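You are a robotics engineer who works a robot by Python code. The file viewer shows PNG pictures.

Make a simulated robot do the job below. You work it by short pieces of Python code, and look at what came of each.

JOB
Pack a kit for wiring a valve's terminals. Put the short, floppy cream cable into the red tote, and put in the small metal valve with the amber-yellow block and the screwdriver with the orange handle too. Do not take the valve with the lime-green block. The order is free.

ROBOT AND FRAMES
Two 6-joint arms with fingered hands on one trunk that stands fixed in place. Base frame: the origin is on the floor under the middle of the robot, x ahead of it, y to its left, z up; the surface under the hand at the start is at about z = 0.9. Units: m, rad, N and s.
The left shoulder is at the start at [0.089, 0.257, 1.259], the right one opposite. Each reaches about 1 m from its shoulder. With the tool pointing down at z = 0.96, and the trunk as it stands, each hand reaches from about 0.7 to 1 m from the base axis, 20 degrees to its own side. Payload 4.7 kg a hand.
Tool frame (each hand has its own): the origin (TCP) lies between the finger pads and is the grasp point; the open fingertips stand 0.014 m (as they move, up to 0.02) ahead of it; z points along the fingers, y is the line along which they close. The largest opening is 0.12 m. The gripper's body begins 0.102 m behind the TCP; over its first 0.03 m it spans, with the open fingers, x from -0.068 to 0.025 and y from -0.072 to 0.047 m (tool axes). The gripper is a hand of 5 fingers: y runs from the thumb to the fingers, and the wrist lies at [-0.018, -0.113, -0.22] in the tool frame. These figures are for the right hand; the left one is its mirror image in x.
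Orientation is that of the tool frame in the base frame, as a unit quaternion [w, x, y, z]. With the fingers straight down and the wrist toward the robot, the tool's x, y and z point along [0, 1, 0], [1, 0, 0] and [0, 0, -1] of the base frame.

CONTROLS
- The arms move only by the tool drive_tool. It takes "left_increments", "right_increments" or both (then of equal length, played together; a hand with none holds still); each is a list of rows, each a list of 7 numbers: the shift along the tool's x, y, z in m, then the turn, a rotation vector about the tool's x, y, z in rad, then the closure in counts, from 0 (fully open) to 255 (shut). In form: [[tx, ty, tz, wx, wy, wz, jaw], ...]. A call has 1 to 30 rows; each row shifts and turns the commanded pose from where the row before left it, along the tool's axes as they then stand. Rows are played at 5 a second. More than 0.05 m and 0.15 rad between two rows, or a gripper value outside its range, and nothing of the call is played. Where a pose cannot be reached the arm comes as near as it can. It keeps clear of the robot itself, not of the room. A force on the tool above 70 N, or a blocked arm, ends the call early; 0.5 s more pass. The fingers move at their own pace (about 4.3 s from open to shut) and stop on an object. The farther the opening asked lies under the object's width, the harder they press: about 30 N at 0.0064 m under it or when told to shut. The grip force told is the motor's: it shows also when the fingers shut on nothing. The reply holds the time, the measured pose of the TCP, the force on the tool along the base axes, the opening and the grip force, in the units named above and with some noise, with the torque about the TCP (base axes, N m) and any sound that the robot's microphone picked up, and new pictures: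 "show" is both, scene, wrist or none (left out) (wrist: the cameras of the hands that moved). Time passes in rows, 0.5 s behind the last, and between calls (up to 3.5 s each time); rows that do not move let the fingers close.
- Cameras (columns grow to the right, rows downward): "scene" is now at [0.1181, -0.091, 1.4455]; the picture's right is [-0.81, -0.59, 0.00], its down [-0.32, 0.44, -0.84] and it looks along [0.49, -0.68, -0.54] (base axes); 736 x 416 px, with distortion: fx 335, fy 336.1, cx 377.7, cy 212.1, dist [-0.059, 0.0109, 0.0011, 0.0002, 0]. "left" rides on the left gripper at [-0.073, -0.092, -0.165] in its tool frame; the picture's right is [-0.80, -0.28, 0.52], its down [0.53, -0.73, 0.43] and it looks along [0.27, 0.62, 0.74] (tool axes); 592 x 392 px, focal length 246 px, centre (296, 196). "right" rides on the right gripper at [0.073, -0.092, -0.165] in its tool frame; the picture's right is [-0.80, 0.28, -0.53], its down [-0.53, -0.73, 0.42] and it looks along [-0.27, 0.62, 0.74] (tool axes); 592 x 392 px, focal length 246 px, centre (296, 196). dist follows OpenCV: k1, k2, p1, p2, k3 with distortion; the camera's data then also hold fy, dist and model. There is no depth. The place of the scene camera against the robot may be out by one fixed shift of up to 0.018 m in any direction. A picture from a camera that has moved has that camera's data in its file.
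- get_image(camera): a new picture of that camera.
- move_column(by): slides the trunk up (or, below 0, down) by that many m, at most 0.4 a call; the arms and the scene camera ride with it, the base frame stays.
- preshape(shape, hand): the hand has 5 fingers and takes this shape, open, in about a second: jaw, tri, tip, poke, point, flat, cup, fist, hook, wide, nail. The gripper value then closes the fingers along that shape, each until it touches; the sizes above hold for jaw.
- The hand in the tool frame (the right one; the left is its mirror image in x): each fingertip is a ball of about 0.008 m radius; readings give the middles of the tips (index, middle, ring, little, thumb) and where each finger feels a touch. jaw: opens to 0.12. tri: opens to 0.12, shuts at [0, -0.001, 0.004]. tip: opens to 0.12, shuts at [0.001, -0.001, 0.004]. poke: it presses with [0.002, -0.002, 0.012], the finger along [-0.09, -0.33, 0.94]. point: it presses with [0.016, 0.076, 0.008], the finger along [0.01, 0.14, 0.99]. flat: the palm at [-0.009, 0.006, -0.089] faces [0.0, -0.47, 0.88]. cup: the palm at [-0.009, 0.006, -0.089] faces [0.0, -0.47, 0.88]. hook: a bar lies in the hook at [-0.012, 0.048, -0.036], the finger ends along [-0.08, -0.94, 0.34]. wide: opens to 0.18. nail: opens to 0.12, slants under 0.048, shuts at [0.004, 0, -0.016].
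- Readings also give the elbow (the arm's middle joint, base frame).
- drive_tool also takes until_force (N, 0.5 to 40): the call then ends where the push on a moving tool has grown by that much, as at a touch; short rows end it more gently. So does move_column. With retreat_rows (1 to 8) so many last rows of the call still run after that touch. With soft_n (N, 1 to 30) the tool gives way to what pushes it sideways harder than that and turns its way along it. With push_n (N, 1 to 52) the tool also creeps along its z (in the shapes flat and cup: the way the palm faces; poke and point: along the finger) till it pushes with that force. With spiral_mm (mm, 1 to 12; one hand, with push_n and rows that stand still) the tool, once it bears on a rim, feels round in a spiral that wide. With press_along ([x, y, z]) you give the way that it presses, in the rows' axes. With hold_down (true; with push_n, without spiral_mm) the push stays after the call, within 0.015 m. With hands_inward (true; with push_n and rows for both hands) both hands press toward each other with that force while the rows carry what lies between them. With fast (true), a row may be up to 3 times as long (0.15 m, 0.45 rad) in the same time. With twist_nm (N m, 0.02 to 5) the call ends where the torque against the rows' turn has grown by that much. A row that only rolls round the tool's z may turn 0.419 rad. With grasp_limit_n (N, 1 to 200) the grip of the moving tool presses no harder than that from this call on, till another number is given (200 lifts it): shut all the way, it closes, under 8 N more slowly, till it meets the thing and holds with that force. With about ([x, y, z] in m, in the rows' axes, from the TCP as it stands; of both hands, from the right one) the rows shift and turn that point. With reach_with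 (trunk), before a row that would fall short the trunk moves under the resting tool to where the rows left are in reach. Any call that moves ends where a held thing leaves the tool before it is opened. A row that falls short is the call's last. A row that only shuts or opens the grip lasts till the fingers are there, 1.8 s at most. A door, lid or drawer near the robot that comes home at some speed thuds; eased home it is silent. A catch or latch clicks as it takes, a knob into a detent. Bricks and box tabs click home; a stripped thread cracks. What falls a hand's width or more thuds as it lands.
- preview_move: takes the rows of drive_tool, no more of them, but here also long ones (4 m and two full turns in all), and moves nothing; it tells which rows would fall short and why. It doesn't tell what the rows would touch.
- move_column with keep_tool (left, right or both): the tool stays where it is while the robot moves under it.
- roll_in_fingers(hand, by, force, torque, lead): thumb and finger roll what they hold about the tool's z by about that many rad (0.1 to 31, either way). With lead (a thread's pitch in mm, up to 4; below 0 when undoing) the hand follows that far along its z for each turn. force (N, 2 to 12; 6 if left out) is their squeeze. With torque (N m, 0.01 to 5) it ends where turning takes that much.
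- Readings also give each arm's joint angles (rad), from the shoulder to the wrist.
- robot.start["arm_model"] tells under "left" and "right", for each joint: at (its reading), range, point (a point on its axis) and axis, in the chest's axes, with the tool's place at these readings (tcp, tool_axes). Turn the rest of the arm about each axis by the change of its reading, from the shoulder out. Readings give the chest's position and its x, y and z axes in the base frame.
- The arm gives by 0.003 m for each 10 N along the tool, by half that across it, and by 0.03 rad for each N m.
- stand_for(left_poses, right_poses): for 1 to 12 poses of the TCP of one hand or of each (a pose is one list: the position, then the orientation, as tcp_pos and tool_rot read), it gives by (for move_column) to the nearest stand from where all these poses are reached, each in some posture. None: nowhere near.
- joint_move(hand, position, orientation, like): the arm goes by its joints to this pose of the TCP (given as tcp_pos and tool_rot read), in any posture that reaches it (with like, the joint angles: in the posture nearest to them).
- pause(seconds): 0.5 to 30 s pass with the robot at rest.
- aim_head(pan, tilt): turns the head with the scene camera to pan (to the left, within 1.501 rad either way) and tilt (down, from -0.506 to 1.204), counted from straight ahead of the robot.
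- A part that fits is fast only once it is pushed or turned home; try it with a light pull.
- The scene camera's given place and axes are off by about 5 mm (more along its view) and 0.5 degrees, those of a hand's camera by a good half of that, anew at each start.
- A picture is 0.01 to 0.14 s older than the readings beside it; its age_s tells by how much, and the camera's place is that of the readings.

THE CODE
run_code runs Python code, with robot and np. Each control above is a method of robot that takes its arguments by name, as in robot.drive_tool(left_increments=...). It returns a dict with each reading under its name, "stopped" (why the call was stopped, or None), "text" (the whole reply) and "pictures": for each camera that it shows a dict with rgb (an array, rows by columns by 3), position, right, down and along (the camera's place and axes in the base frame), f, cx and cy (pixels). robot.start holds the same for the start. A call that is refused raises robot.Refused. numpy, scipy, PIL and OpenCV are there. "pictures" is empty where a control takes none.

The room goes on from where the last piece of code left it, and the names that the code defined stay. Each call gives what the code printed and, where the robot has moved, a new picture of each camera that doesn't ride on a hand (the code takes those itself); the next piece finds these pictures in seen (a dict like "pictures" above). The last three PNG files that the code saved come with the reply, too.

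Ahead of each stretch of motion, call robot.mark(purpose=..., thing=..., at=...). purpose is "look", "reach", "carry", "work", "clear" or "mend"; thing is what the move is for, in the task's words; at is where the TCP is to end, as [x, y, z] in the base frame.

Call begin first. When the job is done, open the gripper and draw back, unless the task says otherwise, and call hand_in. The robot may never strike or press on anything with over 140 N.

Request:
begin()

```text
The code runs in /workdir/runs/start0.
time_s: 0.0
left_tcp_pos: [0.6991, -0.1301, 1.457]
left_tool_rot: [-0.001, 0.707, 0.707, 0.0]
left_force: [-0.2, -0.4, 0.3]
left_moment: [0.0, 0.0, -0.02]
left_width: 0.1197
left_gripper_force: 0.1
left_shape: jaw
left_fingertips: [[-0.0067, 0.0679, 0.0038], [0.0134, 0.0678, 0.0048], [0.0329, 0.0693, 0.0004], [0.0511, 0.0673, -0.0222], [0.0002, -0.0693, 0.0033]]
left_joint angles: [2.126, -0.016, 0.0, 0.552, 0.204, -1.93, 0.579]
left_elbow: [0.4142, 0.0585, 1.4471]
right_tcp_pos: [0.405, -0.4558, 1.3604]
right_tool_rot: [0.0, 0.707, 0.707, 0.0]
right_force: [-0.6, -0.4, 0.0]
right_moment: [0.04, 0.01, -0.01]
right_width: 0.1195
right_gripper_force: 0.0
right_shape: jaw
right_fingertips: [[0.0076, 0.0681, 0.004], [-0.0129, 0.0678, 0.0055], [-0.0324, 0.069, 0.0001], [-0.051, 0.0671, -0.0218], [-0.0001, -0.0686, 0.0031]]
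right_joint angles: [0.787, 2.04, 0.0, 2.054, 1.986, -1.487, 0.654]
right_elbow: [0.0571, -0.6444, 1.4257]
trunk travel left (down, up): [-0.703, 0.237]
chest position: [0.0042, -0.0036, 1.2253]
chest axes: [[1.0, 0.0004, -0.0034], [-0.0004, 1.0, 0.0029], [0.0034, -0.0029, 1.0]]
head pan, tilt: [-0.942, 0.571]
at 0 s; pictures: scene
```

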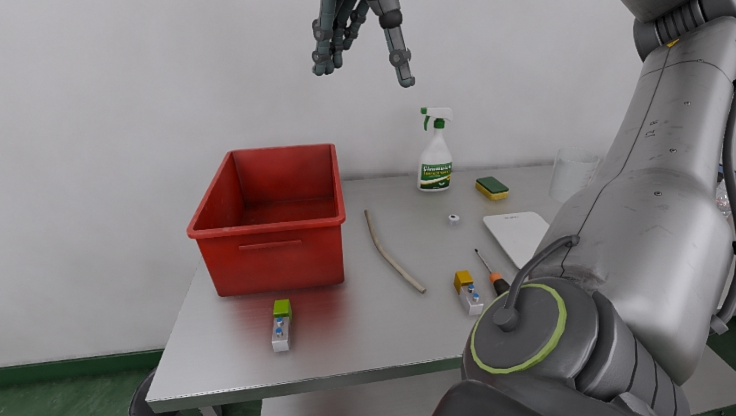

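```python
from PIL import Image
import cv2, json
print(robot.start.keys())
print(robot.start['arm_model'])
pics={}
for c in ['scene','left','right']:
    r=robot.get_image(camera=c)
    p=r['pictures'][c]; pics[c]=p
    print(c,{k:v for k,v in p.items() if k!='rgb'})
    im=Image.fromarray(p['rgb']); im.resize((im.width*2,im.height*2),Image.LANCZOS).save(f'{c}.png')
```

```text
dict_keys(['stopped', 'text', 'time_s', 'left_tcp_pos', 'left_tool_rot', 'left_force', 'left_moment', 'left_width', 'left_gripper_force', 'left_shape', 'left_fingertips', 'left_joint angles', 'left_elbow', 'right_tcp_pos', 'right_tool_rot', 'right_force', 'right_moment', 'right_width', 'right_gripper_force', 'right_shape', 'right_fingertips', 'right_joint angles', 'right_elbow', 'trunk travel left (down, up)', 'chest position', 'chest axes', 'head pan, tilt', 'pictures', 'arm_model'])
{'left': {'at': [2.12651, -0.01571, 0.0, 0.55083, 0.20473, -1.93121, 0.5791], 'range': [[-1.15192, 2.96706], [-0.40143, 2.56563], [0.0, 0.0], [0.03491, 2.51327], [-2.86234, 2.86234], [-2.00713, 2.00713], [-3.00197, 3.00197]], 'point': [[0.0658, 0.1948, 0.0], [0.0847, 0.2604, 0.0325], [0.188, 0.2035, 0.0826], [0.4118, 0.0629, 0.2258], [0.4828, 0.0092, 0.2891], [0.5735, -0.1035, 0.4571], [0.6069, -0.1037, 0.4134]], 'axis': [[0.001, -0.9562, -0.2928], [-0.5303, -0.2487, 0.8105], [0.0, 0.0, 0.0], [-0.2623, -0.861, -0.4358], [-0.4094, 0.5082, -0.7577], [-0.4345, -0.8389, -0.3279], [-0.6064, 0.0033, 0.7952]], 'slides': [False, False, False, False, False, False, False], 'tcp': [0.6882, -0.1223, 0.2375], 'tool_axes': [[-0.0008, 1.0, -0.0047], [1.0, 0.0009, 0.0057], [0.0057, -0.0047, -1.0]]}, 'right': {'at': [0.78732, 2.04046, 0.0, 2.05478, 1.98549, -1.48772, 0.65363], 'range': [[-1.15192, 2.96706], [-0.40143, 2.56563], [0.0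, 0.0], [0.03491, 2.51327], [-2.86234, 2.86234], [-2.00713, 2.00713], [-3.00197, 3.00197]], 'point': [[0.0658, -0.1877, 0.0011], [0.0816, -0.2613, 0.0076], [0.0661, -0.3773, 0.0598], [0.0528, -0.641, 0.2035], [0.1307, -0.6003, 0.2683], [0.2813, -0.4655, 0.3595], [0.3147, -0.4657, 0.3157]], 'axis': [[-0.001, -0.9545, 0.2983], [-0.7035, -0.2113, -0.6786], [0.0, 0.0, 0.0], [-0.7003, 0.3686, 0.6113], [0.679, 0.6082, 0.4112], [0.4837, -0.7919, 0.3726], [0.6066, -0.0035, -0.795]], 'slides': [False, False, False, False, False, False, False], 'tcp': [0.396, -0.4486, 0.1398], 'tool_axes': [[-0.0004, 1.0, -0.0047], [1.0, 0.0004, 0.0061], [0.0061, -0.0047, -1.0]]}}
scene {'position': array([ 0.1181, -0.091 ,  1.4455]), 'right': array([-0.8086, -0.5884,  0.0011]), 'down': array([-0.3206,  0.4391, -0.8393]), 'along': array([ 0.4934, -0.6789, -0.5437]), 'f': 335.0, 'cx': 377.7, 'cy': 212.1, 'fy': 336.1, 'dist': array([-0.059 ,  0.0109,  0.0011,  0.0002,  0.    ]), 'model': 'radial', 'age_s': 0.04}
left {'position': array([ 0.6073, -0.2045,  1.6229]), 'right': array([-0.2798, -0.8023, -0.5273]), 'down': array([-0.7332,  0.5332, -0.4222]), 'along': array([ 0.6199,  0.2684, -0.7374]), 'f': 245.6, 'cx': 296.0, 'cy': 196.0, 'age_s': 0.044}
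right {'position': array([ 0.3123, -0.3831,  1.525 ]), 'right': array([ 0.2811, -0.8037,  0.5244]), 'down': array([-0.7324, -0.5328, -0.4239]), 'along': array([ 0.6201, -0.2649, -0.7385]), 'f': 245.6, 'cx': 296.0, 'cy': 196.0, 'age_s': 0.046}
at 0 s; pictures: scene.png, left.png, right.png
```

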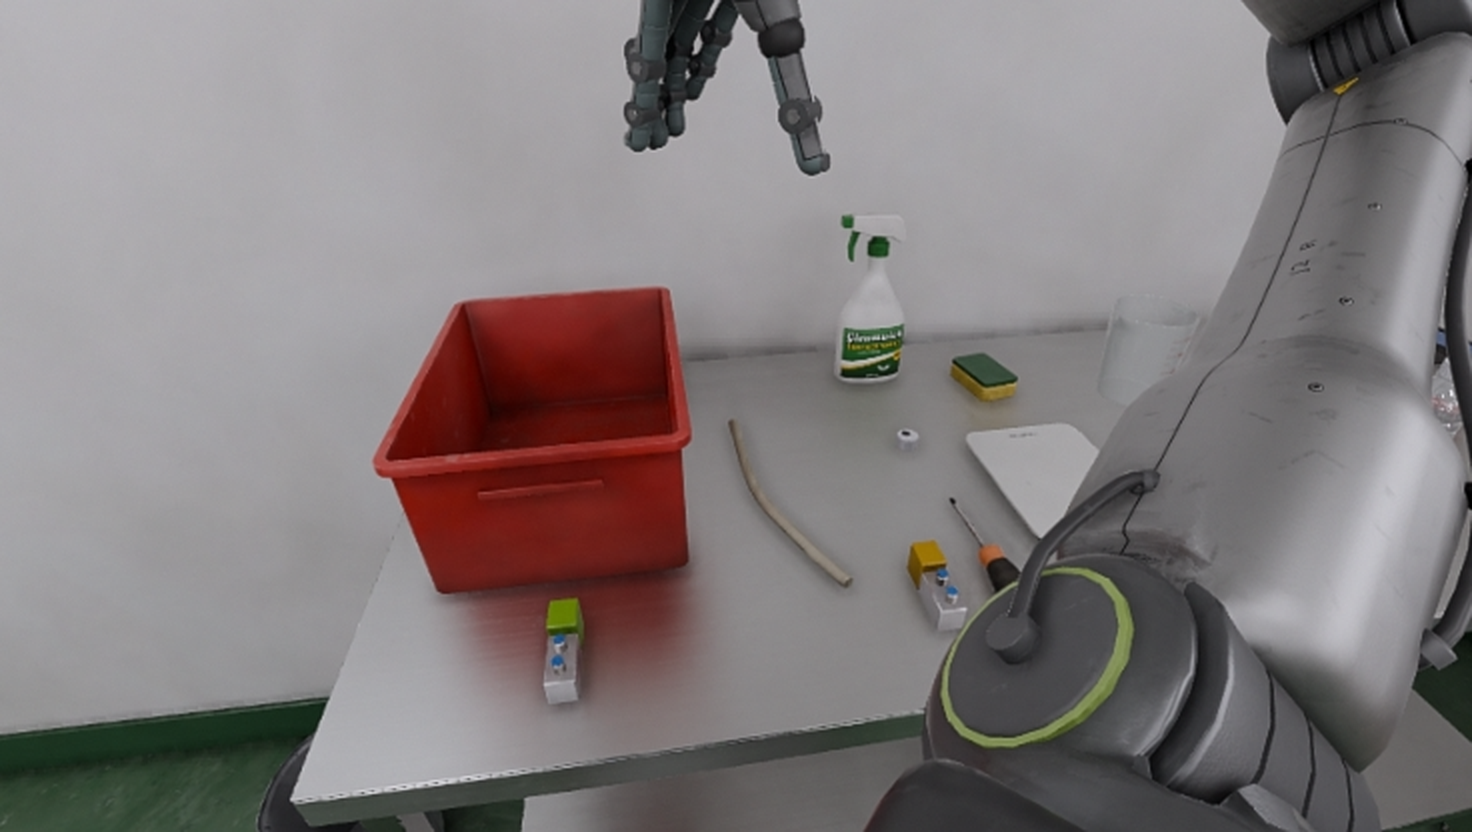

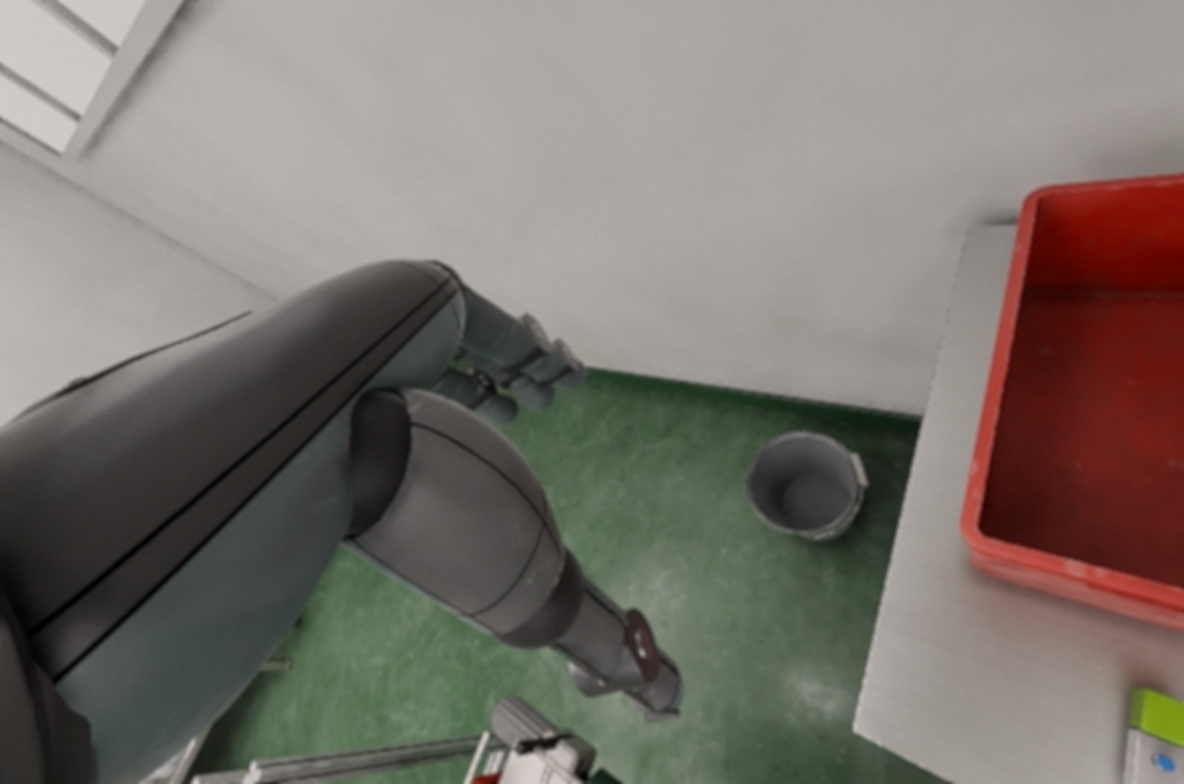

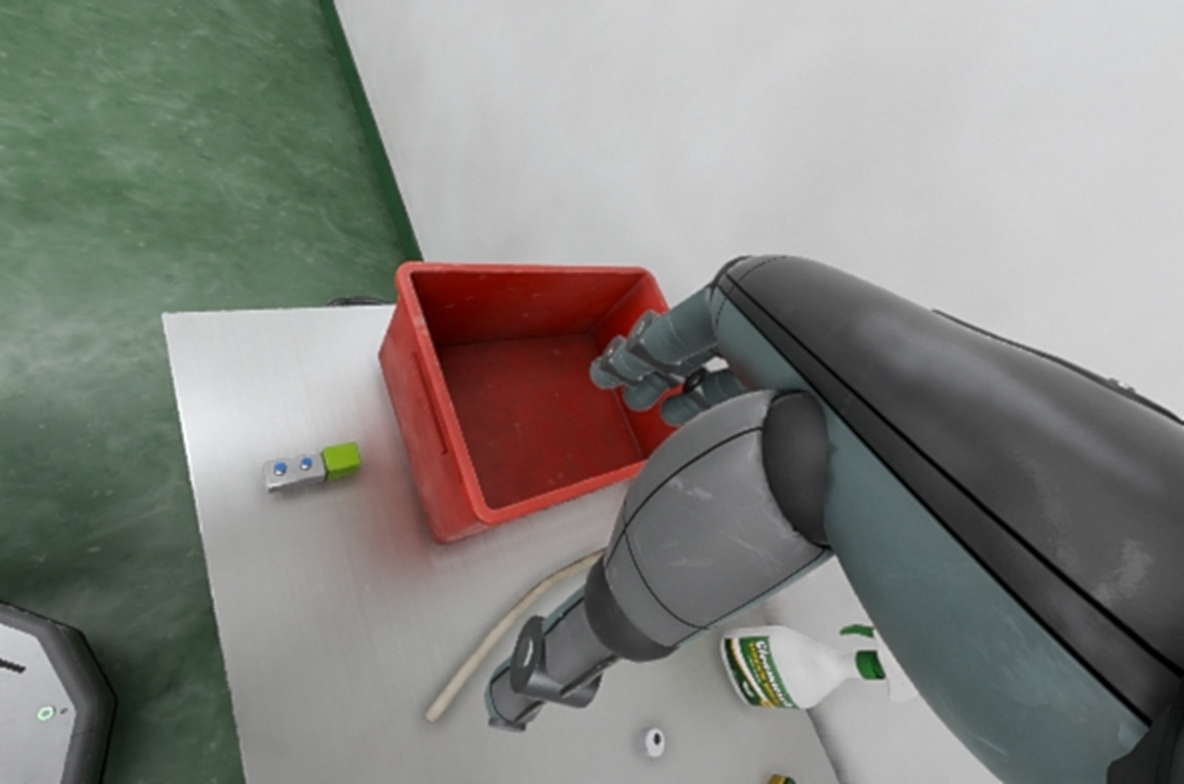

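```python
from scipy.spatial.transform import Rotation as Rot
np.set_printoptions(precision=4,suppress=True)
def ray(p,u,v):
    fy=p.get('fy',p['f'])
    if 'dist' in p:
        K=np.array([[p['f'],0,p['cx']],[0,fy,p['cy']],[0,0,1]])
        x,y=cv2.undistortPoints(np.array([[[u,v]]],float),K,np.array(p['dist']))[0,0]
    else:
        x,y=(u-p['cx'])/p['f'],(v-p['cy'])/fy
    d=x*np.array(p['right'])+y*np.array(p['down'])+np.array(p['along'])
    return np.array(p['position']),d/np.linalg.norm(d)
def onz(p,u,v,z):
    o,d=ray(p,u,v); return o+d*(z-o[2])/d[2]
def proj(p,P):
    P=np.atleast_2d(P)-np.array(p['position'])
    x=P@np.array(p['right'])/(P@np.array(p['along'])); y=P@np.array(p['down'])/(P@np.array(p['along']))
    if 'dist' in p:
        k1,k2,p1,p2,k3=p['dist']; r2=x*x+y*y; s=1+k1*r2+k2*r2**2+k3*r2**3
        x,y=x*s+2*p1*x*y+p2*(r2+2*x*x), y*s+p1*(r2+2*y*y)+2*p2*x*y
    return np.c_[p['f']*x+p['cx'],p.get('fy',p['f'])*y+p['cy']]
def tri(obs):
    A=np.zeros((3,3));b=np.zeros(3);L=[]
    for p,u,v in obs:
        o,d=ray(p,u,v);M=np.eye(3)-np.outer(d,d);A+=M;b+=M@o;L.append((M,o))
    X=np.linalg.solve(A,b); return X,[round(float(np.linalg.norm(M@(X-o))),4) for M,o in L]
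def crop(p,box,s,name,grid=10):
    from PIL import ImageDraw
    im=Image.fromarray(p['rgb']).crop(box); im=im.resize((im.width*s,im.height*s),Image.BICUBIC)
    d=ImageDraw.Draw(im)
    for u in range((box[0]//grid+1)*grid,box[2],grid):
        x=(u-box[0]+.5)*s; d.line([(x,0),(x,8)],fill='blue'); d.text((x-8,10),str(u),fill='blue')
    for v in range((box[1]//grid+1)*grid,box[3],grid):
        y=(v-box[1]+.5)*s; d.line([(0,y),(8,y)],fill='blue'); d.text((10,y-5),str(v),fill='blue')
    im.save(name)
S,L,R=pics['scene'],pics['left'],pics['right']
def h(p,u,v): return (p,u/2-.25,v/2-.25)
for n,o in dict(table_corner=[h(S,292,799),h(R,163,314),h(L,853,729)],cable_near=[h(S,848,581),h(R,431,716)],
  rimNL=[h(S,376,462),h(R,400,264),h(L,965,535)],rimNR=[h(S,689,436),h(R,487,521)],rimFL=[h(S,458,302),h(R,647,268),h(L,1028,190)],
  gblue1=[h(S,559,641),h(R,306,463),h(L,1163,761)],gblue2=[h(S,558,662),h(R,280,468)],cap=[h(S,906,433),h(R,657,740)],botNL=[h(S,438,591),h(R,380,355)],botNR=[h(S,688,564),h(R,440,543)]).items():
    print(n,*tri(o))
for n,(u,v,z) in dict(cab0=(732,421,.906),cab1=(752,487,.906),cab2=(790,530,.906),cab3=(848,581,.906),amber=(928,553,.935),av_end=(952,628,.9),sdtip=(952,500,.904),sdh=(990,553,.912),sdh2=(1004,575,.912),bottle=(868,380,.9),rimFR=(668,288,1.06),tab_far=(700,360,.9),tabedge=(920,710,.9)).items():
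    print(n,onz(*h(S,u,v),z))
crop(S,(350,195,550,335),7,'a.png')
```

```text
table_corner [ 0.5892 -0.0902  0.897 ] [0.0024, 0.0036, 0.0017]
cable_near [ 0.3366 -0.562   0.917 ] [0.0013, 0.0013]
rimNL [ 0.6891 -0.2826  1.084 ] [0.0029, 0.0042, 0.002]
rimNR [ 0.4827 -0.4875  1.0854] [0.0026, 0.0026]
rimFL [ 0.9586 -0.549   1.0863] [0.0046, 0.0041, 0.0006]
gblue1 [ 0.5019 -0.3136  0.9419] [0.0034, 0.0047, 0.0019]
gblue2 [ 0.4821 -0.2974  0.9465] [0.0032, 0.0032]
cap [ 0.3991 -0.8349  0.9361] [0.0031, 0.0031]
botNL [ 0.6859 -0.2973  0.9053] [0.0058, 0.0058]
botNR [ 0.4995 -0.4894  0.9048] [0.002, 0.002]
cab0 [ 0.6425 -0.7518  0.906 ]
cab1 [ 0.5247 -0.642   0.906 ]
cab2 [ 0.4392 -0.6024  0.906 ]
cab3 [ 0.3421 -0.5709  0.906 ]
amber [ 0.2798 -0.6321  0.935 ]
av_end [ 0.225  -0.5814  0.9   ]
sdtip [ 0.3044 -0.7724  0.904 ]
sdh [ 0.2292 -0.698   0.912 ]
sdh2 [ 0.2044 -0.6734  0.912 ]
bottle [ 0.5424 -0.9937  0.9   ]
rimFR [ 0.8068 -0.8063  1.06  ]
tab_far [ 0.8156 -0.883   0.9   ]
tabedge [ 0.2117 -0.4749  0.9   ]
at 0 s; pictures: a.png
```

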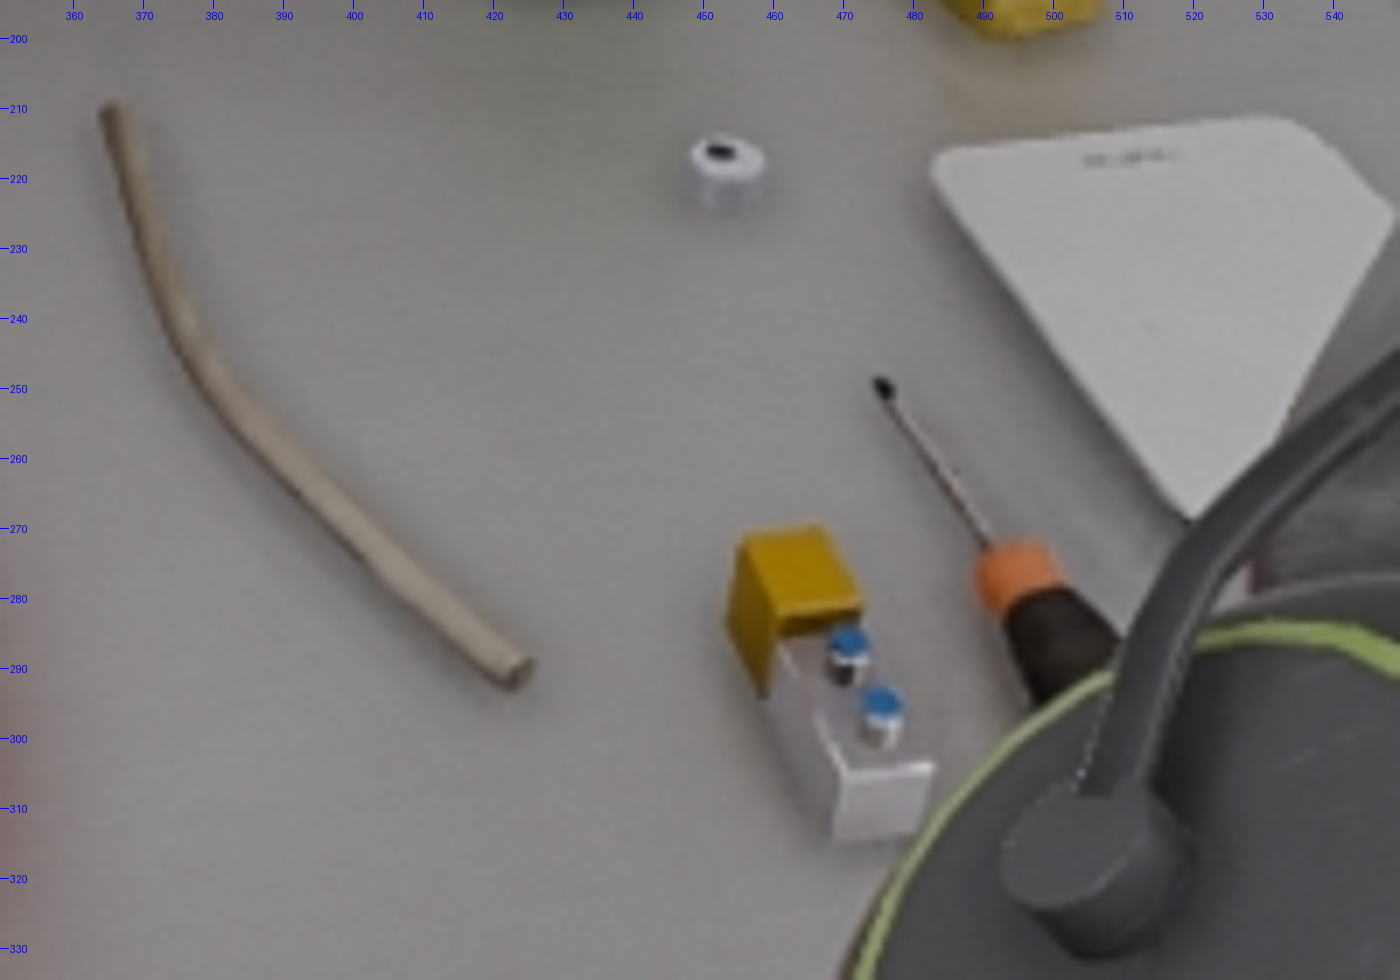

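```python
from scipy.optimize import least_squares
AM=robot.start['arm_model']['right']
st=robot.start
def fk(q,st=st):
    Rm=np.eye(3);t=np.zeros(3);pts=[]
    for i in range(7):
        a=np.array(AM['axis'][i]);p=np.array(AM['point'][i])
        pts.append(Rm@p+t)
        if np.linalg.norm(a)<.5: continue
        Ri=Rot.from_rotvec(a/np.linalg.norm(a)*(q[i]-AM['at'][i])).as_matrix()
        t=t+Rm@(p-Ri@p);Rm=Rm@Ri
    C=np.array(st['chest axes']).T;c=np.array(st['chest position'])
    return C@(Rm@np.array(AM['tcp'])+t)+c, C@Rm@np.array(AM['tool_axes']).T, np.array(pts)@C.T+c
idx=[0,1,3,4,5,6]; rng=np.array(AM['range'])[idx]
def ik(P,Rm,q0,st=st):
    def f(x):
        q=np.zeros(7);q[idx]=x;p,r,_=fk(q,st)
        return np.r_[p-P,.3*Rot.from_matrix(r@Rm.T).as_rotvec()]
    s=least_squares(f,np.clip(np.array(q0)[idx],rng[:,0]+1e-4,rng[:,1]-1e-4),bounds=(rng[:,0],rng[:,1]))
    q=np.zeros(7);q[idx]=s.x;return q,np.linalg.norm(s.fun)
def down(yaw_deg,pitch=0,roll=0):
    a=np.radians(yaw_deg);y=np.array([np.cos(a),np.sin(a),0]);z=np.array([0,0,-1.]);M=np.c_[np.cross(y,z),y,z]
    return M@Rot.from_euler('xy',[pitch,roll],degrees=True).as_matrix()
def q2R(q): return Rot.from_quat([q[1],q[2],q[3],q[0]]).as_matrix()
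def R2q(M):
    q=Rot.from_matrix(M).as_quat();return [float(q[3]),float(q[0]),float(q[1]),float(q[2])]
q0=np.array(st['right_joint angles'])
print(fk(q0))
for n,P,yaws in [('valve',[.26,-.61,.92],[45,-135]),('valve hi',[.26,-.61,1.15],[45,-135]),('sd',[.19,-.66,.915],[45,-135]),('cable',[.48,-.62,.91],[65]),('cable hi',[.48,-.62,1.3],[65,45]),('tote',[.72,-.52,.93],[65,45,0,-45,-90,-135]),('tote hi',[.72,-.52,1.2],[65,45,0,-45,-90,-135])]:
    for yw in yaws:
        q,e=ik(np.array(P),down(yw),q0)
        pts=fk(q)[2]
        print(n,yw,q.round(2),round(e,4),'elbow',pts[3].round(2),'wrist',pts[5].round(2))
```

```text
(array([ 0.4011, -0.4523,  1.3625]), array([[-0.0007,  1.    ,  0.0028],
       [ 1.    ,  0.0007, -0.    ],
       [-0.    ,  0.0028, -1.    ]]), array([[ 0.0701, -0.1913,  1.2256],
       [ 0.0859, -0.2649,  1.2319],
       [ 0.0707, -0.3811,  1.2837],
       [ 0.0581, -0.6452,  1.4266],
       [ 0.1362, -0.6048,  1.4913],
       [ 0.2871, -0.4703,  1.5825],
       [ 0.3204, -0.4703,  1.5386]]))
valve 45 [-0.89  1.83  0.    1.73  2.86 -0.68 -1.77] 0.0881 elbow [ 0.06 -0.68  1.32] wrist [ 0.27 -0.74  1.08]
valve -135 [-0.29  1.54  0.    2.31  1.29 -2.01  3.  ] 0.0055 elbow [ 0.06 -0.69  1.21] wrist [ 0.33 -0.52  1.14]
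valve hi 45 [-0.14  1.92  0.    1.35  2.55 -1.58 -1.12] 0.1787 elbow [ 0.1  -0.67  1.37] wrist [ 0.41 -0.78  1.36]
valve hi -135 [ 0.02  2.08  0.    2.24  1.88 -2.01  2.96] 0.0493 elbow [ 0.1  -0.64  1.43] wrist [ 0.38 -0.49  1.35]
sd 45 [-0.95  1.71  0.    1.5   2.86 -0.96 -1.93] 0.1049 elbow [ 0.02 -0.69  1.3 ] wrist [ 0.2  -0.82  1.06]
sd -135 [-0.68  1.83  0.    2.25  1.28 -1.59  3.  ] 0.0316 elbow [ 0.07 -0.68  1.32] wrist [ 0.29 -0.56  1.11]
cable 65 [ 0.09  1.31  0.    1.48  1.91 -1.4  -1.23] 0.0 elbow [ 0.13 -0.68  1.12] wrist [ 0.45 -0.73  1.13]
cable hi 65 [ 0.86  1.54  0.    1.26  2.04 -2.01 -0.84] 0.0064 elbow [ 0.21 -0.67  1.29] wrist [ 0.44 -0.73  1.52]
cable hi 45 [ 0.68  1.69  0.    1.38  2.07 -1.74 -0.6 ] 0.0 elbow [ 0.16 -0.68  1.32] wrist [ 0.41 -0.71  1.52]
tote 65 [ 0.83  0.82  0.    0.89  1.28 -1.7  -1.24] 0.0 elbow [ 0.38 -0.53  1.08] wrist [ 0.69 -0.63  1.15]
tote 45 [ 0.71  0.85  0.    1.14  1.24 -1.52 -0.82] 0.0 elbow [ 0.35 -0.55  1.05] wrist [ 0.65 -0.61  1.15]
tote 0 [ 0.57  0.82  0.    1.51  0.76 -1.44  0.12] 0.0 elbow [ 0.31 -0.55  1.01] wrist [ 0.61 -0.54  1.15]
tote -45 [ 0.64  0.65  0.    1.58  0.17 -1.77  0.78] 0.0 elbow [ 0.35 -0.49  0.98] wrist [ 0.63 -0.45  1.15]
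tote -90 [ 0.81  0.51  0.    1.27 -0.23 -2.01  1.31] 0.0185 elbow [ 0.41 -0.43  1.01] wrist [ 0.71 -0.41  1.14]
tote -135 [ 1.24  0.49  0.    0.32 -0.21 -2.01  2.05] 0.0255 elbow [ 0.5  -0.37  1.16] wrist [ 0.82 -0.44  1.14]
tote hi 65 [ 1.27  0.93  0.    0.77  1.25 -2.01 -1.08] 0.0011 elbow [ 0.43 -0.52  1.25] wrist [ 0.69 -0.63  1.42]
tote hi 45 [ 1.14  0.98  0.    1.05  1.26 -1.87 -0.66] 0.0 elbow [ 0.41 -0.55  1.21] wrist [ 0.65 -0.61  1.42]
tote hi 0 [ 1.02  0.98  0.    1.43  0.9  -1.83  0.16] 0.0 elbow [ 0.39 -0.56  1.18] wrist [ 0.61 -0.54  1.42]
tote hi -45 [ 1.06  0.84  0.    1.47  0.35 -2.01  0.67] 0.0347 elbow [ 0.42 -0.52  1.16] wrist [ 0.63 -0.48  1.41]
tote hi -90 [ 1.52  0.61  0.    0.52 -0.35 -2.01  1.09] 0.0763 elbow [ 0.5  -0.38  1.29] wrist [ 0.79 -0.44  1.43]
tote hi -135 [-0.43  2.57  0.    1.63  2.29 -1.08  2.32] 0.242 elbow [ 0.2  -0.51  1.55] wrist [ 0.51 -0.56  1.43]
at 0 s; pictures: none, as the robot has not moved
```

```python
def stup(dz):
    return {'chest axes':st['chest axes'],'chest position':np.array(st['chest position'])+[0,0,dz]}
rs=np.random.RandomState(0)
def allik(P,M,s,n=14):
    out=[]
    for k in range(n):
        qq=np.zeros(7);qq[idx]=rs.uniform(rng[:,0],rng[:,1])
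        if k==0: qq=q0
        q,e=ik(np.array(P),M,qq,s)
        if e<2e-3 and not any(np.abs(q-o).max()<.05 for o in out): out.append(q)
    return out
for dz in [0.1,0.22]:
  s=stup(dz);print('dz',dz)
  for n,P,yaws in [('valve',[.26,-.61,.92],[45,-135]),('valve hi',[.26,-.61,1.1],[45]),('sd',[.19,-.66,.915],[45,-135]),('cable',[.48,-.62,.91],[65]),('cable hi',[.48,-.62,1.3],[45]),('tote',[.72,-.52,.93],[45,0,-45]),('tote hi',[.72,-.52,1.2],[45,-45])]:
    for yw in yaws:
        sol=allik(P,down(yw),s,8)
        if not sol: print(n,yw,'none')
        for q in sol:
            pts=fk(q,s)[2]
            print(n,yw,q.round(2),'elbow',pts[3].round(2),'wrist',pts[5].round(2))
```

```text
dz 0.1
valve 45 none
valve -135 none
valve hi 45 none
sd 45 none
sd -135 [-0.57  1.38  0.    2.2   0.94 -1.84  2.85] elbow [-0.02 -0.68  1.26] wrist [ 0.26 -0.57  1.14]
cable 65 [ 0.09  1.12  0.    1.37  1.74 -1.4  -1.35] elbow [ 0.13 -0.65  1.15] wrist [ 0.45 -0.73  1.13]
cable 65 [ 0.09  1.12  0.    1.37 -1.4   1.4   1.79] elbow [ 0.13 -0.65  1.15] wrist [ 0.45 -0.73  1.13]
cable hi 45 none
tote 45 [ 0.64  0.76  0.    1.02  1.2  -1.39 -0.97] elbow [ 0.34 -0.53  1.11] wrist [ 0.65 -0.61  1.15]
tote 45 [ 0.64  0.76  0.    1.02 -1.94  1.39  2.17] elbow [ 0.34 -0.53  1.11] wrist [ 0.65 -0.61  1.15]
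tote 0 [ 0.48  0.72  0.    1.41  0.68 -1.27  0.04] elbow [ 0.29 -0.53  1.06] wrist [ 0.61 -0.54  1.15]
tote -45 [ 0.54  0.56  0.    1.48  0.09 -1.57  0.79] elbow [ 0.32 -0.47  1.04] wrist [ 0.63 -0.45  1.15]
tote hi 45 [ 0.94  0.95  0.    1.15  1.29 -1.74 -0.68] elbow [ 0.38 -0.56  1.24] wrist [ 0.65 -0.61  1.42]
tote hi 45 [ 0.94  0.96  0.    1.15 -1.85  1.74  2.46] elbow [ 0.38 -0.56  1.24] wrist [ 0.65 -0.61  1.42]
tote hi -45 none
dz 0.22
valve 45 [-0.63  1.19  0.    1.69  1.95 -0.71 -1.38] elbow [-0.07 -0.65  1.32] wrist [ 0.19 -0.7   1.14]
valve 45 [-0.63  1.19  0.    1.69 -1.19  0.71  1.76] elbow [-0.07 -0.65  1.32] wrist [ 0.19 -0.7   1.14]
valve -135 none
valve hi 45 none
sd 45 [-0.77  1.24  0.    1.56  2.26 -0.73 -1.75] elbow [-0.1  -0.65  1.36] wrist [ 0.12 -0.75  1.14]
sd 45 [-0.77  1.24  0.    1.56 -0.88  0.73  1.4 ] elbow [-0.1  -0.65  1.36] wrist [ 0.12 -0.75  1.14]
sd -135 [-0.45  0.94  0.    1.97  0.5  -1.93  2.52] elbow [-0.06 -0.6   1.21] wrist [ 0.26 -0.57  1.14]
sd -135 [-0.45  0.94  0.    1.97 -2.64  1.93 -0.63] elbow [-0.06 -0.6   1.21] wrist [ 0.26 -0.57  1.14]
cable 65 [ 0.14  0.92  0.    1.12  1.58 -1.39 -1.56] elbow [ 0.15 -0.61  1.2 ] wrist [ 0.45 -0.73  1.13]
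cable 65 [ 0.14  0.92  0.    1.12 -1.56  1.39  1.58] elbow [ 0.15 -0.61  1.2 ] wrist [ 0.45 -0.73  1.13]
cable hi 45 none
tote 45 [ 0.65  0.66  0.    0.7   1.19 -1.22 -1.24] elbow [ 0.35 -0.5   1.21] wrist [ 0.65 -0.61  1.15]
tote 45 [ 0.65  0.66  0.    0.7  -1.96  1.22  1.9 ] elbow [ 0.35 -0.5   1.21] wrist [ 0.65 -0.61  1.15]
tote 0 [ 0.44  0.6   0.    1.18  0.63 -1.03 -0.1 ] elbow [ 0.28 -0.49  1.15] wrist [ 0.61 -0.54  1.15]
tote -45 [ 0.47  0.46  0.    1.26 -0.01 -1.28  0.81] elbow [ 0.3  -0.44  1.12] wrist [ 0.63 -0.45  1.15]
tote hi 45 [ 0.76  0.89  0.    1.17  1.26 -1.58 -0.77] elbow [ 0.35 -0.56  1.3 ] wrist [ 0.65 -0.61  1.42]
tote hi 45 [ 0.76  0.89  0.    1.17 -1.88  1.58  2.38] elbow [ 0.35 -0.56  1.3 ] wrist [ 0.65 -0.61  1.42]
tote hi -45 [ 0.7   0.69  0.    1.6   0.21 -1.86  0.78] elbow [ 0.36 -0.5   1.23] wrist [ 0.63 -0.45  1.42]
at 0 s; pictures: none, as the robot has not moved
```

```python
F=np.array([.7071,-.7071,0]);RR=np.array([-.7071,-.7071,0]);Z=np.array([0,0,1.])
def fr(P): P=np.array(P);return np.stack([P@F,P@RR,P[...,2]],-1)
def W(f,r,z): return f*F+r*RR+z*Z
def ortho(p,z,f0,f1,r0,r1,name,res=.0005,marks=(),step=.05):
    from PIL import ImageDraw
    fs=np.arange(f1,f0,-res);rr=np.arange(r0,r1,res)
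    G=fs[:,None,None]*F+rr[None,:,None]*RR+z*Z
    uv=proj(p,G.reshape(-1,3)).reshape(len(fs),len(rr),2).astype(np.float32)
    dep=(G-np.array(p['position']))@np.array(p['along']);uv[dep<.02]=-10
    im=Image.fromarray(cv2.remap(p['rgb'],uv[...,0],uv[...,1],cv2.INTER_CUBIC));d=ImageDraw.Draw(im,'RGBA')
    for f in np.arange(np.ceil(f0/step)*step,f1,step):
        y=(f1-f)/res;d.line([(0,y),(im.width,y)],fill=(0,0,255,70));d.text((2,y),f'f{f:.2f}',fill='blue')
    for r in np.arange(np.ceil(r0/step)*step,r1,step):
        x=(r-r0)/res;d.line([(x,0),(x,im.height)],fill=(0,0,255,70));d.text((x+2,2),f'r{r:.2f}',fill='blue')
    for m in marks:
        a=fr(m);x,y=(a[1]-r0)/res,(f1-a[0])/res;d.ellipse([x-3,y-3,x+3,y+3],outline='lime')
    if name: im.save(name)
    return im
def side(ims,name):
    o=Image.new('RGB',(sum(i.width for i in ims),max(i.height for i in ims)));x=0
    for i in ims:o.paste(i,(x,0));x+=i.width
    o.save(name)
side([ortho(S,.9065,.5,1.05,-.05,.4,None,.0006),ortho(R,.9065,.5,1.05,-.05,.4,None,.0006)],'a.png')
for z in [1.3,1.2,1.1,1.05,1.0,.915]:
    q,e=ik(W(.80,.09,z),down(62),q0);pts=fk(q)[2];print(z,q.round(2),round(e,4),fr(pts[3]).round(2),fr(pts[5]).round(2))
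for k in [0,4]:
    T=np.array(st['right_tcp_pos'])+q2R(st['right_tool_rot'])@np.array(st['right_fingertips'][k]);print(proj(S,T))
crop(S,(290,20,440,100),8,'b.png')
print(fr(onz(S,725,218,.9)),fr(onz(S,570,203,.9)))
```

```text
1.3 [ 0.91  1.5   0.    1.21  1.95 -2.01 -0.83] 0.0117 [0.63 0.31 1.28] [0.84 0.2  1.51]
1.2 [ 0.59  1.53  0.    1.32  2.04 -1.79 -0.94] 0.0 [0.61 0.35 1.25] [0.85 0.19 1.42]
1.1 [ 0.33  1.52  0.    1.42  2.07 -1.57 -1.05] 0.0 [0.6  0.38 1.22] [0.85 0.19 1.32]
1.05 [ 0.26  1.48  0.    1.44  2.03 -1.51 -1.09] 0.0 [0.59 0.38 1.2 ] [0.85 0.19 1.27]
1.0 [ 0.21  1.41  0.    1.44  1.98 -1.47 -1.12] 0.0 [0.59 0.38 1.17] [0.85 0.19 1.22]
0.915 [ 0.16  1.28  0.    1.41  1.86 -1.43 -1.2 ] 0.0 [0.58 0.37 1.11] [0.85 0.19 1.14]
[[323.0854  72.7059]]
[[409.0314  83.3153]]
[0.7835 1.1688 0.9   ] [0.9383 0.7277 0.9   ]
at 0 s; pictures: a.png, b.png
```

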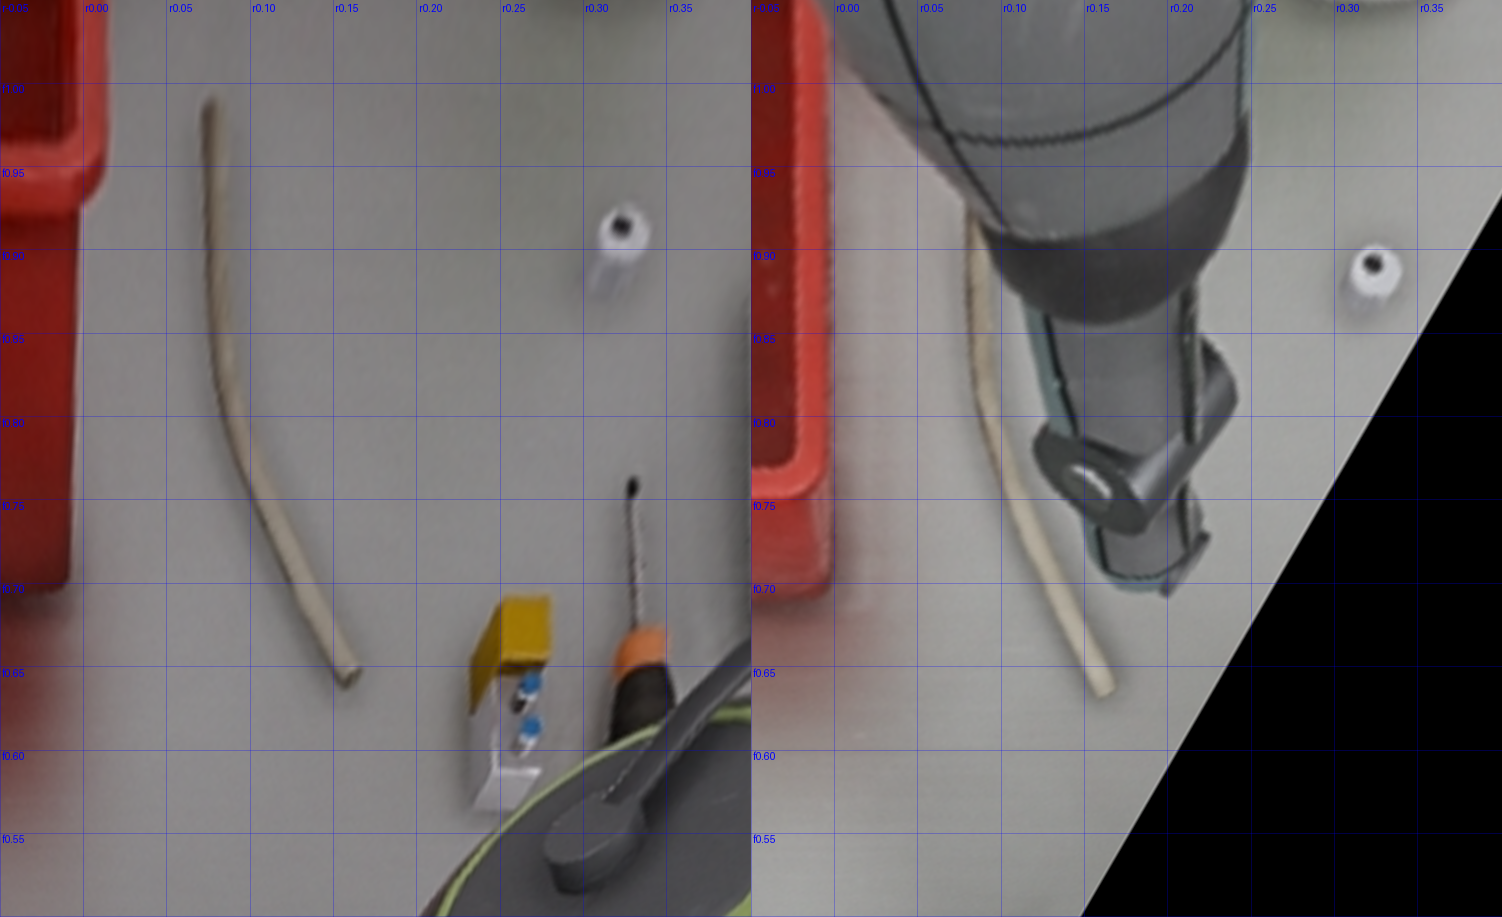

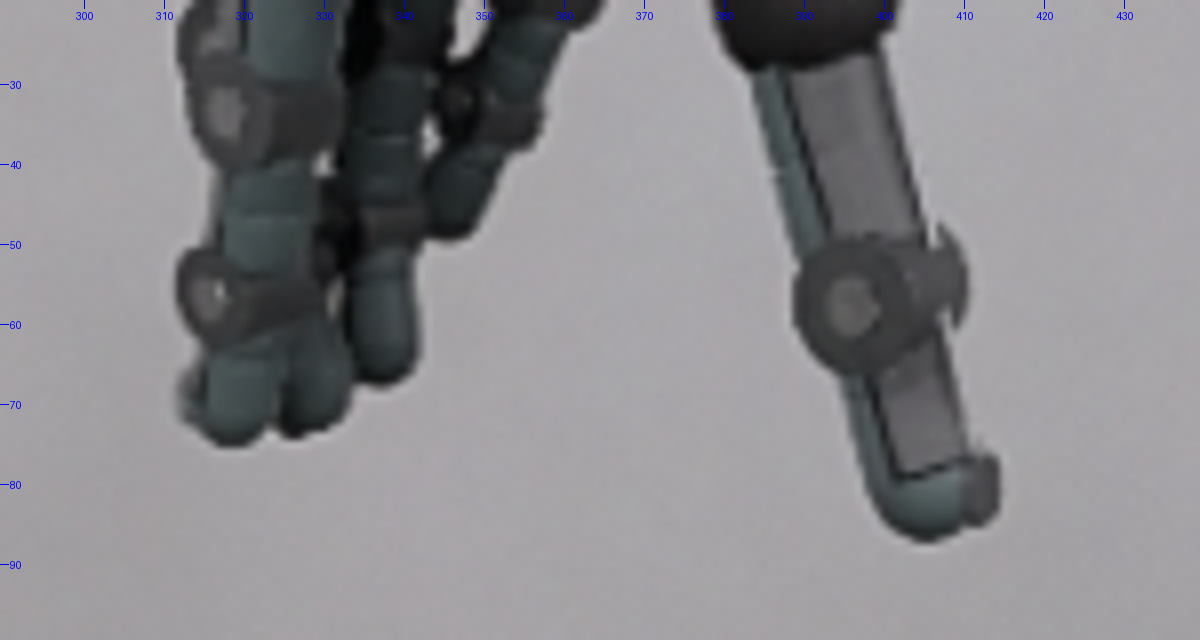

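```python
from scipy.interpolate import PchipInterpolator
from scipy.spatial.transform import Slerp
last=robot.start; jaw_now=0
def pose(): return np.array(last['right_tcp_pos']),q2R(last['right_tool_rot'])
def cnt(w): return float(np.clip(255*(1-w/.12),0,255))
def path(wps,n,ease=True,start=None):
    P0,R0=start or pose();Ps=np.array([P0]+[w[0] for w in wps]);Rs=[R0]+[w[1] for w in wps]
    rv=np.array([Rot.from_matrix(r@R0.T).as_rotvec() for r in Rs])
    d=np.hypot(np.linalg.norm(np.diff(Ps,axis=0),axis=1),.2*np.linalg.norm(np.diff(rv,axis=0),axis=1))+1e-6
    s=np.r_[0,np.cumsum(d)]/d.sum();t=np.arange(n+1)/n
    if ease: t=.45*t+.55*(3*t**2-2*t**3)
    PP=PchipInterpolator(s,Ps)(t);VV=PchipInterpolator(s,rv)(t)
    return [(p,Rot.from_rotvec(v).as_matrix()@R0) for p,v in zip(PP,VV)]
def rows(ps,jaw):
    out=[];jw=np.broadcast_to(jaw,len(ps)-1)
    for (a,A),(b,B),j in zip(ps[:-1],ps[1:],jw):
        out.append([*map(float,A.T@(b-a)),*map(float,Rot.from_matrix(A.T@B).as_rotvec()),float(j)])
    return out
def check(ps,s=None,q=None,every=2):
    s=s or last;q=np.array(last['right_joint angles']) if q is None else q
    for i,(p,M) in enumerate(ps):
        q,e=ik(p,M,q,s);pts=fk(q,s)[2]
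        if i%every==0 or i==len(ps)-1 or e>1e-3: print(i,fr(p).round(3),q.round(2),'err',round(e,3),'el',fr(pts[3]).round(2),'wr',fr(pts[5]).round(2))
    r=np.array(rows(ps,0));print('max step',np.linalg.norm(r[:,:3],axis=1).max(),np.linalg.norm(r[:,3:6],axis=1).max())
    return q
def rep(r):
    global last;last=r
    print('\n'.join(l for l in r['text'].split('\n') if not l.startswith('left')));print('stopped',r['stopped'],'frz',fr(r['right_tcp_pos']))
def drive(rw,**k):
    r=robot.drive_tool(right_increments=rw,**k);rep(r);return r
def shot(c='right',name=None):
    p=robot.get_image(camera=c)['pictures'][c];im=Image.fromarray(p['rgb']);im.resize((im.width*2,im.height*2),Image.LANCZOS).save(name or c+'.png');return p
ps=path([(W(.72,.095,1.26),down(25)),(W(.795,.112,1.12),down(54)),(W(.80,.094,.99),down(57))],24)
check(ps)
print(robot.preview_move(right_increments=rows(ps,cnt(.04)))['text'])
```

```text
0 [0.609 0.036 1.36 ] [ 0.78  2.03  0.    2.05  1.98 -1.49  0.65] err 0.0 el [0.5  0.41 1.43] wr [0.54 0.13 1.58]
1 [0.616 0.041 1.355] [ 0.85  1.92  0.    2.03  1.92 -1.6   0.65] err 0.004 el [0.53 0.4  1.4 ] wr [0.55 0.13 1.58]
2 [0.626 0.046 1.349] [ 0.82  1.92  0.    2.01  1.93 -1.59  0.59] err 0.011 el [0.53 0.4  1.4 ] wr [0.57 0.13 1.58]
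3 [0.637 0.053 1.341] [ 0.78  1.92  0.    1.97  1.93 -1.57  0.51] err 0.018 el [0.53 0.4  1.39] wr [0.58 0.13 1.57]
4 [0.649 0.06  1.332] [ 0.74  1.92  0.    1.93  1.94 -1.55  0.43] err 0.026 el [0.53 0.4  1.39] wr [0.6  0.13 1.57]
5 [0.662 0.067 1.321] [ 0.68  1.92  0.    1.88  1.96 -1.52  0.33] err 0.033 el [0.54 0.4  1.39] wr [0.62 0.13 1.56]
6 [0.675 0.074 1.31 ] [ 0.62  1.92  0.    1.83  1.98 -1.49  0.21] err 0.039 el [0.54 0.4  1.39] wr [0.65 0.14 1.55]
7 [0.689 0.081 1.296] [ 0.56  1.92  0.    1.78  2.02 -1.46  0.09] err 0.044 el [0.54 0.4  1.39] wr [0.67 0.14 1.54]
8 [0.702 0.088 1.282] [ 0.49  1.92  0.    1.72  2.06 -1.43 -0.05] err 0.047 el [0.54 0.4  1.39] wr [0.7  0.15 1.53]
9 [0.715 0.093 1.267] [ 0.41  1.92  0.    1.67  2.11 -1.39 -0.19] err 0.048 el [0.54 0.4  1.39] wr [0.73 0.16 1.51]
10 [0.727 0.098 1.25 ] [ 0.33  1.92  0.    1.62  2.17 -1.36 -0.33] err 0.047 el [0.54 0.4  1.38] wr [0.75 0.17 1.49]
11 [0.741 0.102 1.233] [ 0.25  1.92  0.    1.57  2.24 -1.32 -0.5 ] err 0.042 el [0.54 0.4  1.38] wr [0.77 0.18 1.47]
12 [0.754 0.107 1.214] [ 0.16  1.92  0.    1.52  2.32 -1.3  -0.68] err 0.035 el [0.54 0.4  1.38] wr [0.79 0.19 1.44]
13 [0.766 0.11  1.195] [ 0.08  1.92  0.    1.49  2.39 -1.28 -0.85] err 0.025 el [0.54 0.4  1.38] wr [0.8  0.21 1.42]
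14 [0.778 0.113 1.175] [ 0.    1.92  0.    1.47  2.45 -1.26 -0.99] err 0.015 el [0.54 0.4  1.37] wr [0.81 0.22 1.4 ]
15 [0.786 0.114 1.154] [-0.06  1.92  0.    1.46  2.5  -1.23 -1.11] err 0.004 el [0.54 0.4  1.37] wr [0.82 0.22 1.37]
16 [0.793 0.113 1.133] [ 0.06  1.79  0.    1.47  2.34 -1.31 -1.06] err 0.0 el [0.56 0.41 1.32] wr [0.83 0.22 1.35]
18 [0.798 0.109 1.092] [ 0.13  1.65  0.    1.47  2.2  -1.37 -1.05] err 0.0 el [0.57 0.41 1.27] wr [0.84 0.22 1.31]
20 [0.801 0.104 1.051] [ 0.15  1.56  0.    1.47  2.11 -1.38 -1.06] err 0.0 el [0.58 0.4  1.23] wr [0.84 0.21 1.27]
22 [0.801 0.099 1.016] [ 0.15  1.49  0.    1.47  2.04 -1.38 -1.07] err 0.0 el [0.58 0.4  1.2 ] wr [0.84 0.21 1.24]
24 [0.8   0.094 0.99 ] [ 0.14  1.44  0.    1.48  1.99 -1.37 -1.07] err 0.0 el [0.58 0.39 1.18] wr [0.84 0.2  1.21]
max step 0.023394890581597005 0.0886109725443504
right hand would fall short: row 1, 2, 3, 4, 5, 6, 7, 8, 9, 10, 11, 12, 13, 14, 15, 16, 17, 18, 19, 20, 21, 22, 23, 24 (row 1: the arm can't take that pose from this posture; short by 0.006 m and 0.017 rad; another posture of the arm reaches the last pose; with reach_with the robot looks for a place from which the rows are in reach)
right fingertips at the last pose, as now bent (base frame): [[0.53, -0.57, 0.987], [0.546, -0.581, 0.986], [0.564, -0.591, 0.991], [0.578, -0.603, 1.013], [0.461, -0.689, 0.988]]
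at 0 s; pictures: scene
```

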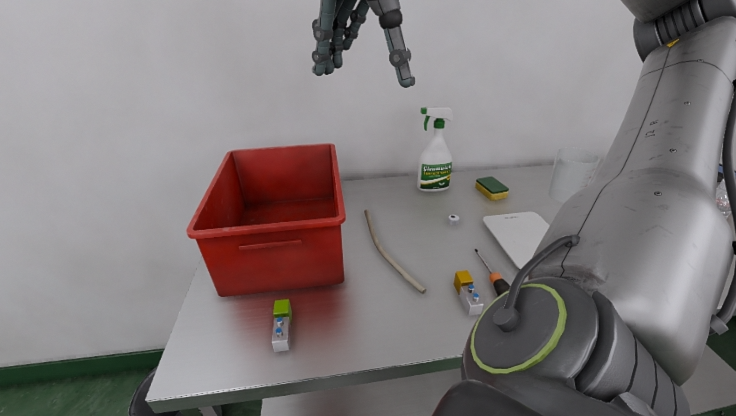

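```python
Pt,Mt=W(.795,.115,1.14),down(57)
qt,e=ik(Pt,Mt,[.3,1.5,0,1.4,2,-1.5,-1]);print(qt,e)
for t in np.linspace(0,1,11):
    p,M,pts=fk(q0+(qt-q0)*t);tips=p+np.array(st['right_fingertips'])@M.T
    print(round(t,1),fr(p).round(3),'z',M[:,2].round(2),'ring',fr(tips[2]).round(3),'el',fr(pts[3]).round(2))
```

```text
[ 0.1924  1.7074  0.      1.4244  2.2495 -1.4557 -1.0594] 4.604890354020196e-08
0.0 [0.603 0.036 1.363] z [ 0. -0. -1.] ring [0.675 0.01  1.363] el [0.5  0.42 1.43]
0.1 [0.622 0.038 1.35 ] z [-0.05 -0.02 -1.  ] ring [0.69  0.004 1.347] el [0.51 0.41 1.42]
0.2 [0.641 0.041 1.335] z [-0.08 -0.03 -1.  ] ring [ 0.705 -0.     1.329] el [0.52 0.4  1.41]
0.3 [0.662 0.045 1.318] z [-0.1  -0.04 -0.99] ring [ 0.72  -0.003  1.31 ] el [0.53 0.4  1.4 ]
0.4 [0.682 0.05  1.299] z [-0.12 -0.05 -0.99] ring [ 0.735 -0.004  1.29 ] el [0.54 0.4  1.38]
0.5 [0.703 0.057 1.278] z [-0.12 -0.05 -0.99] ring [ 0.75  -0.003  1.268] el [0.55 0.4  1.37]
0.6 [0.723 0.065 1.254] z [-0.11 -0.04 -0.99] ring [0.764 0.001 1.245] el [0.56 0.4  1.36]
0.7 [0.743 0.075 1.228] z [-0.09 -0.04 -0.99] ring [0.777 0.007 1.221] el [0.56 0.4  1.34]
0.8 [0.762 0.086 1.201] z [-0.07 -0.03 -1.  ] ring [0.79  0.015 1.195] el [0.57 0.4  1.32]
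0.9 [0.779 0.099 1.171] z [-0.04 -0.01 -1.  ] ring [0.802 0.027 1.168] el [0.57 0.4  1.31]
1.0 [0.795 0.115 1.14 ] z [ 0. -0. -1.] ring [0.812 0.041 1.14 ] el [0.57 0.4  1.29]
at 0 s; pictures: none, as the robot has not moved
```

```python
robot.mark(purpose='reach',thing='cream cable',at=W(.80,.091,.915).tolist())
rep(robot.joint_move(hand='right',position=Pt.tolist(),orientation=R2q(Mt),like=qt.tolist()))
R1=shot();S1=shot('scene')
ortho(R1,.9065,.55,1.05,-.1,.35,'a.png',.0006)
```

```text
time_s: 4.5
right_tcp_pos: [0.4804, -0.6444, 1.1409]
right_tool_rot: [-0.004, 0.285, 0.959, -0.001]
right_force: [-0.4, -0.4, 0.6]
right_moment: [-0.03, 0.02, -0.01]
right_width: 0.1199
right_gripper_force: 0.1
right_shape: jaw
right_fingertips: [[0.0076, 0.0681, 0.004], [-0.0129, 0.0678, 0.0055], [-0.0324, 0.069, 0.0001], [-0.051, 0.0671, -0.0218], [-0.0001, -0.0686, 0.0031]]
right_joint angles: [0.152, 1.744, 0.0, 1.443, 2.29, -1.421, -1.068]
right_elbow: [0.1121, -0.6861, 1.3051]
trunk travel left (down, up): [-0.703, 0.237]
chest position: [0.0041, -0.0038, 1.2258]
chest axes: [[1.0, 0.0, -0.0036], [0.0, 1.0, 0.0034], [0.0036, -0.0034, 1.0]]
head pan, tilt: [-0.942, 0.571]
stopped None frz [0.7953 0.116  1.1409]
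at 5 s; pictures: scene, right.png, scene.png, a.png
```

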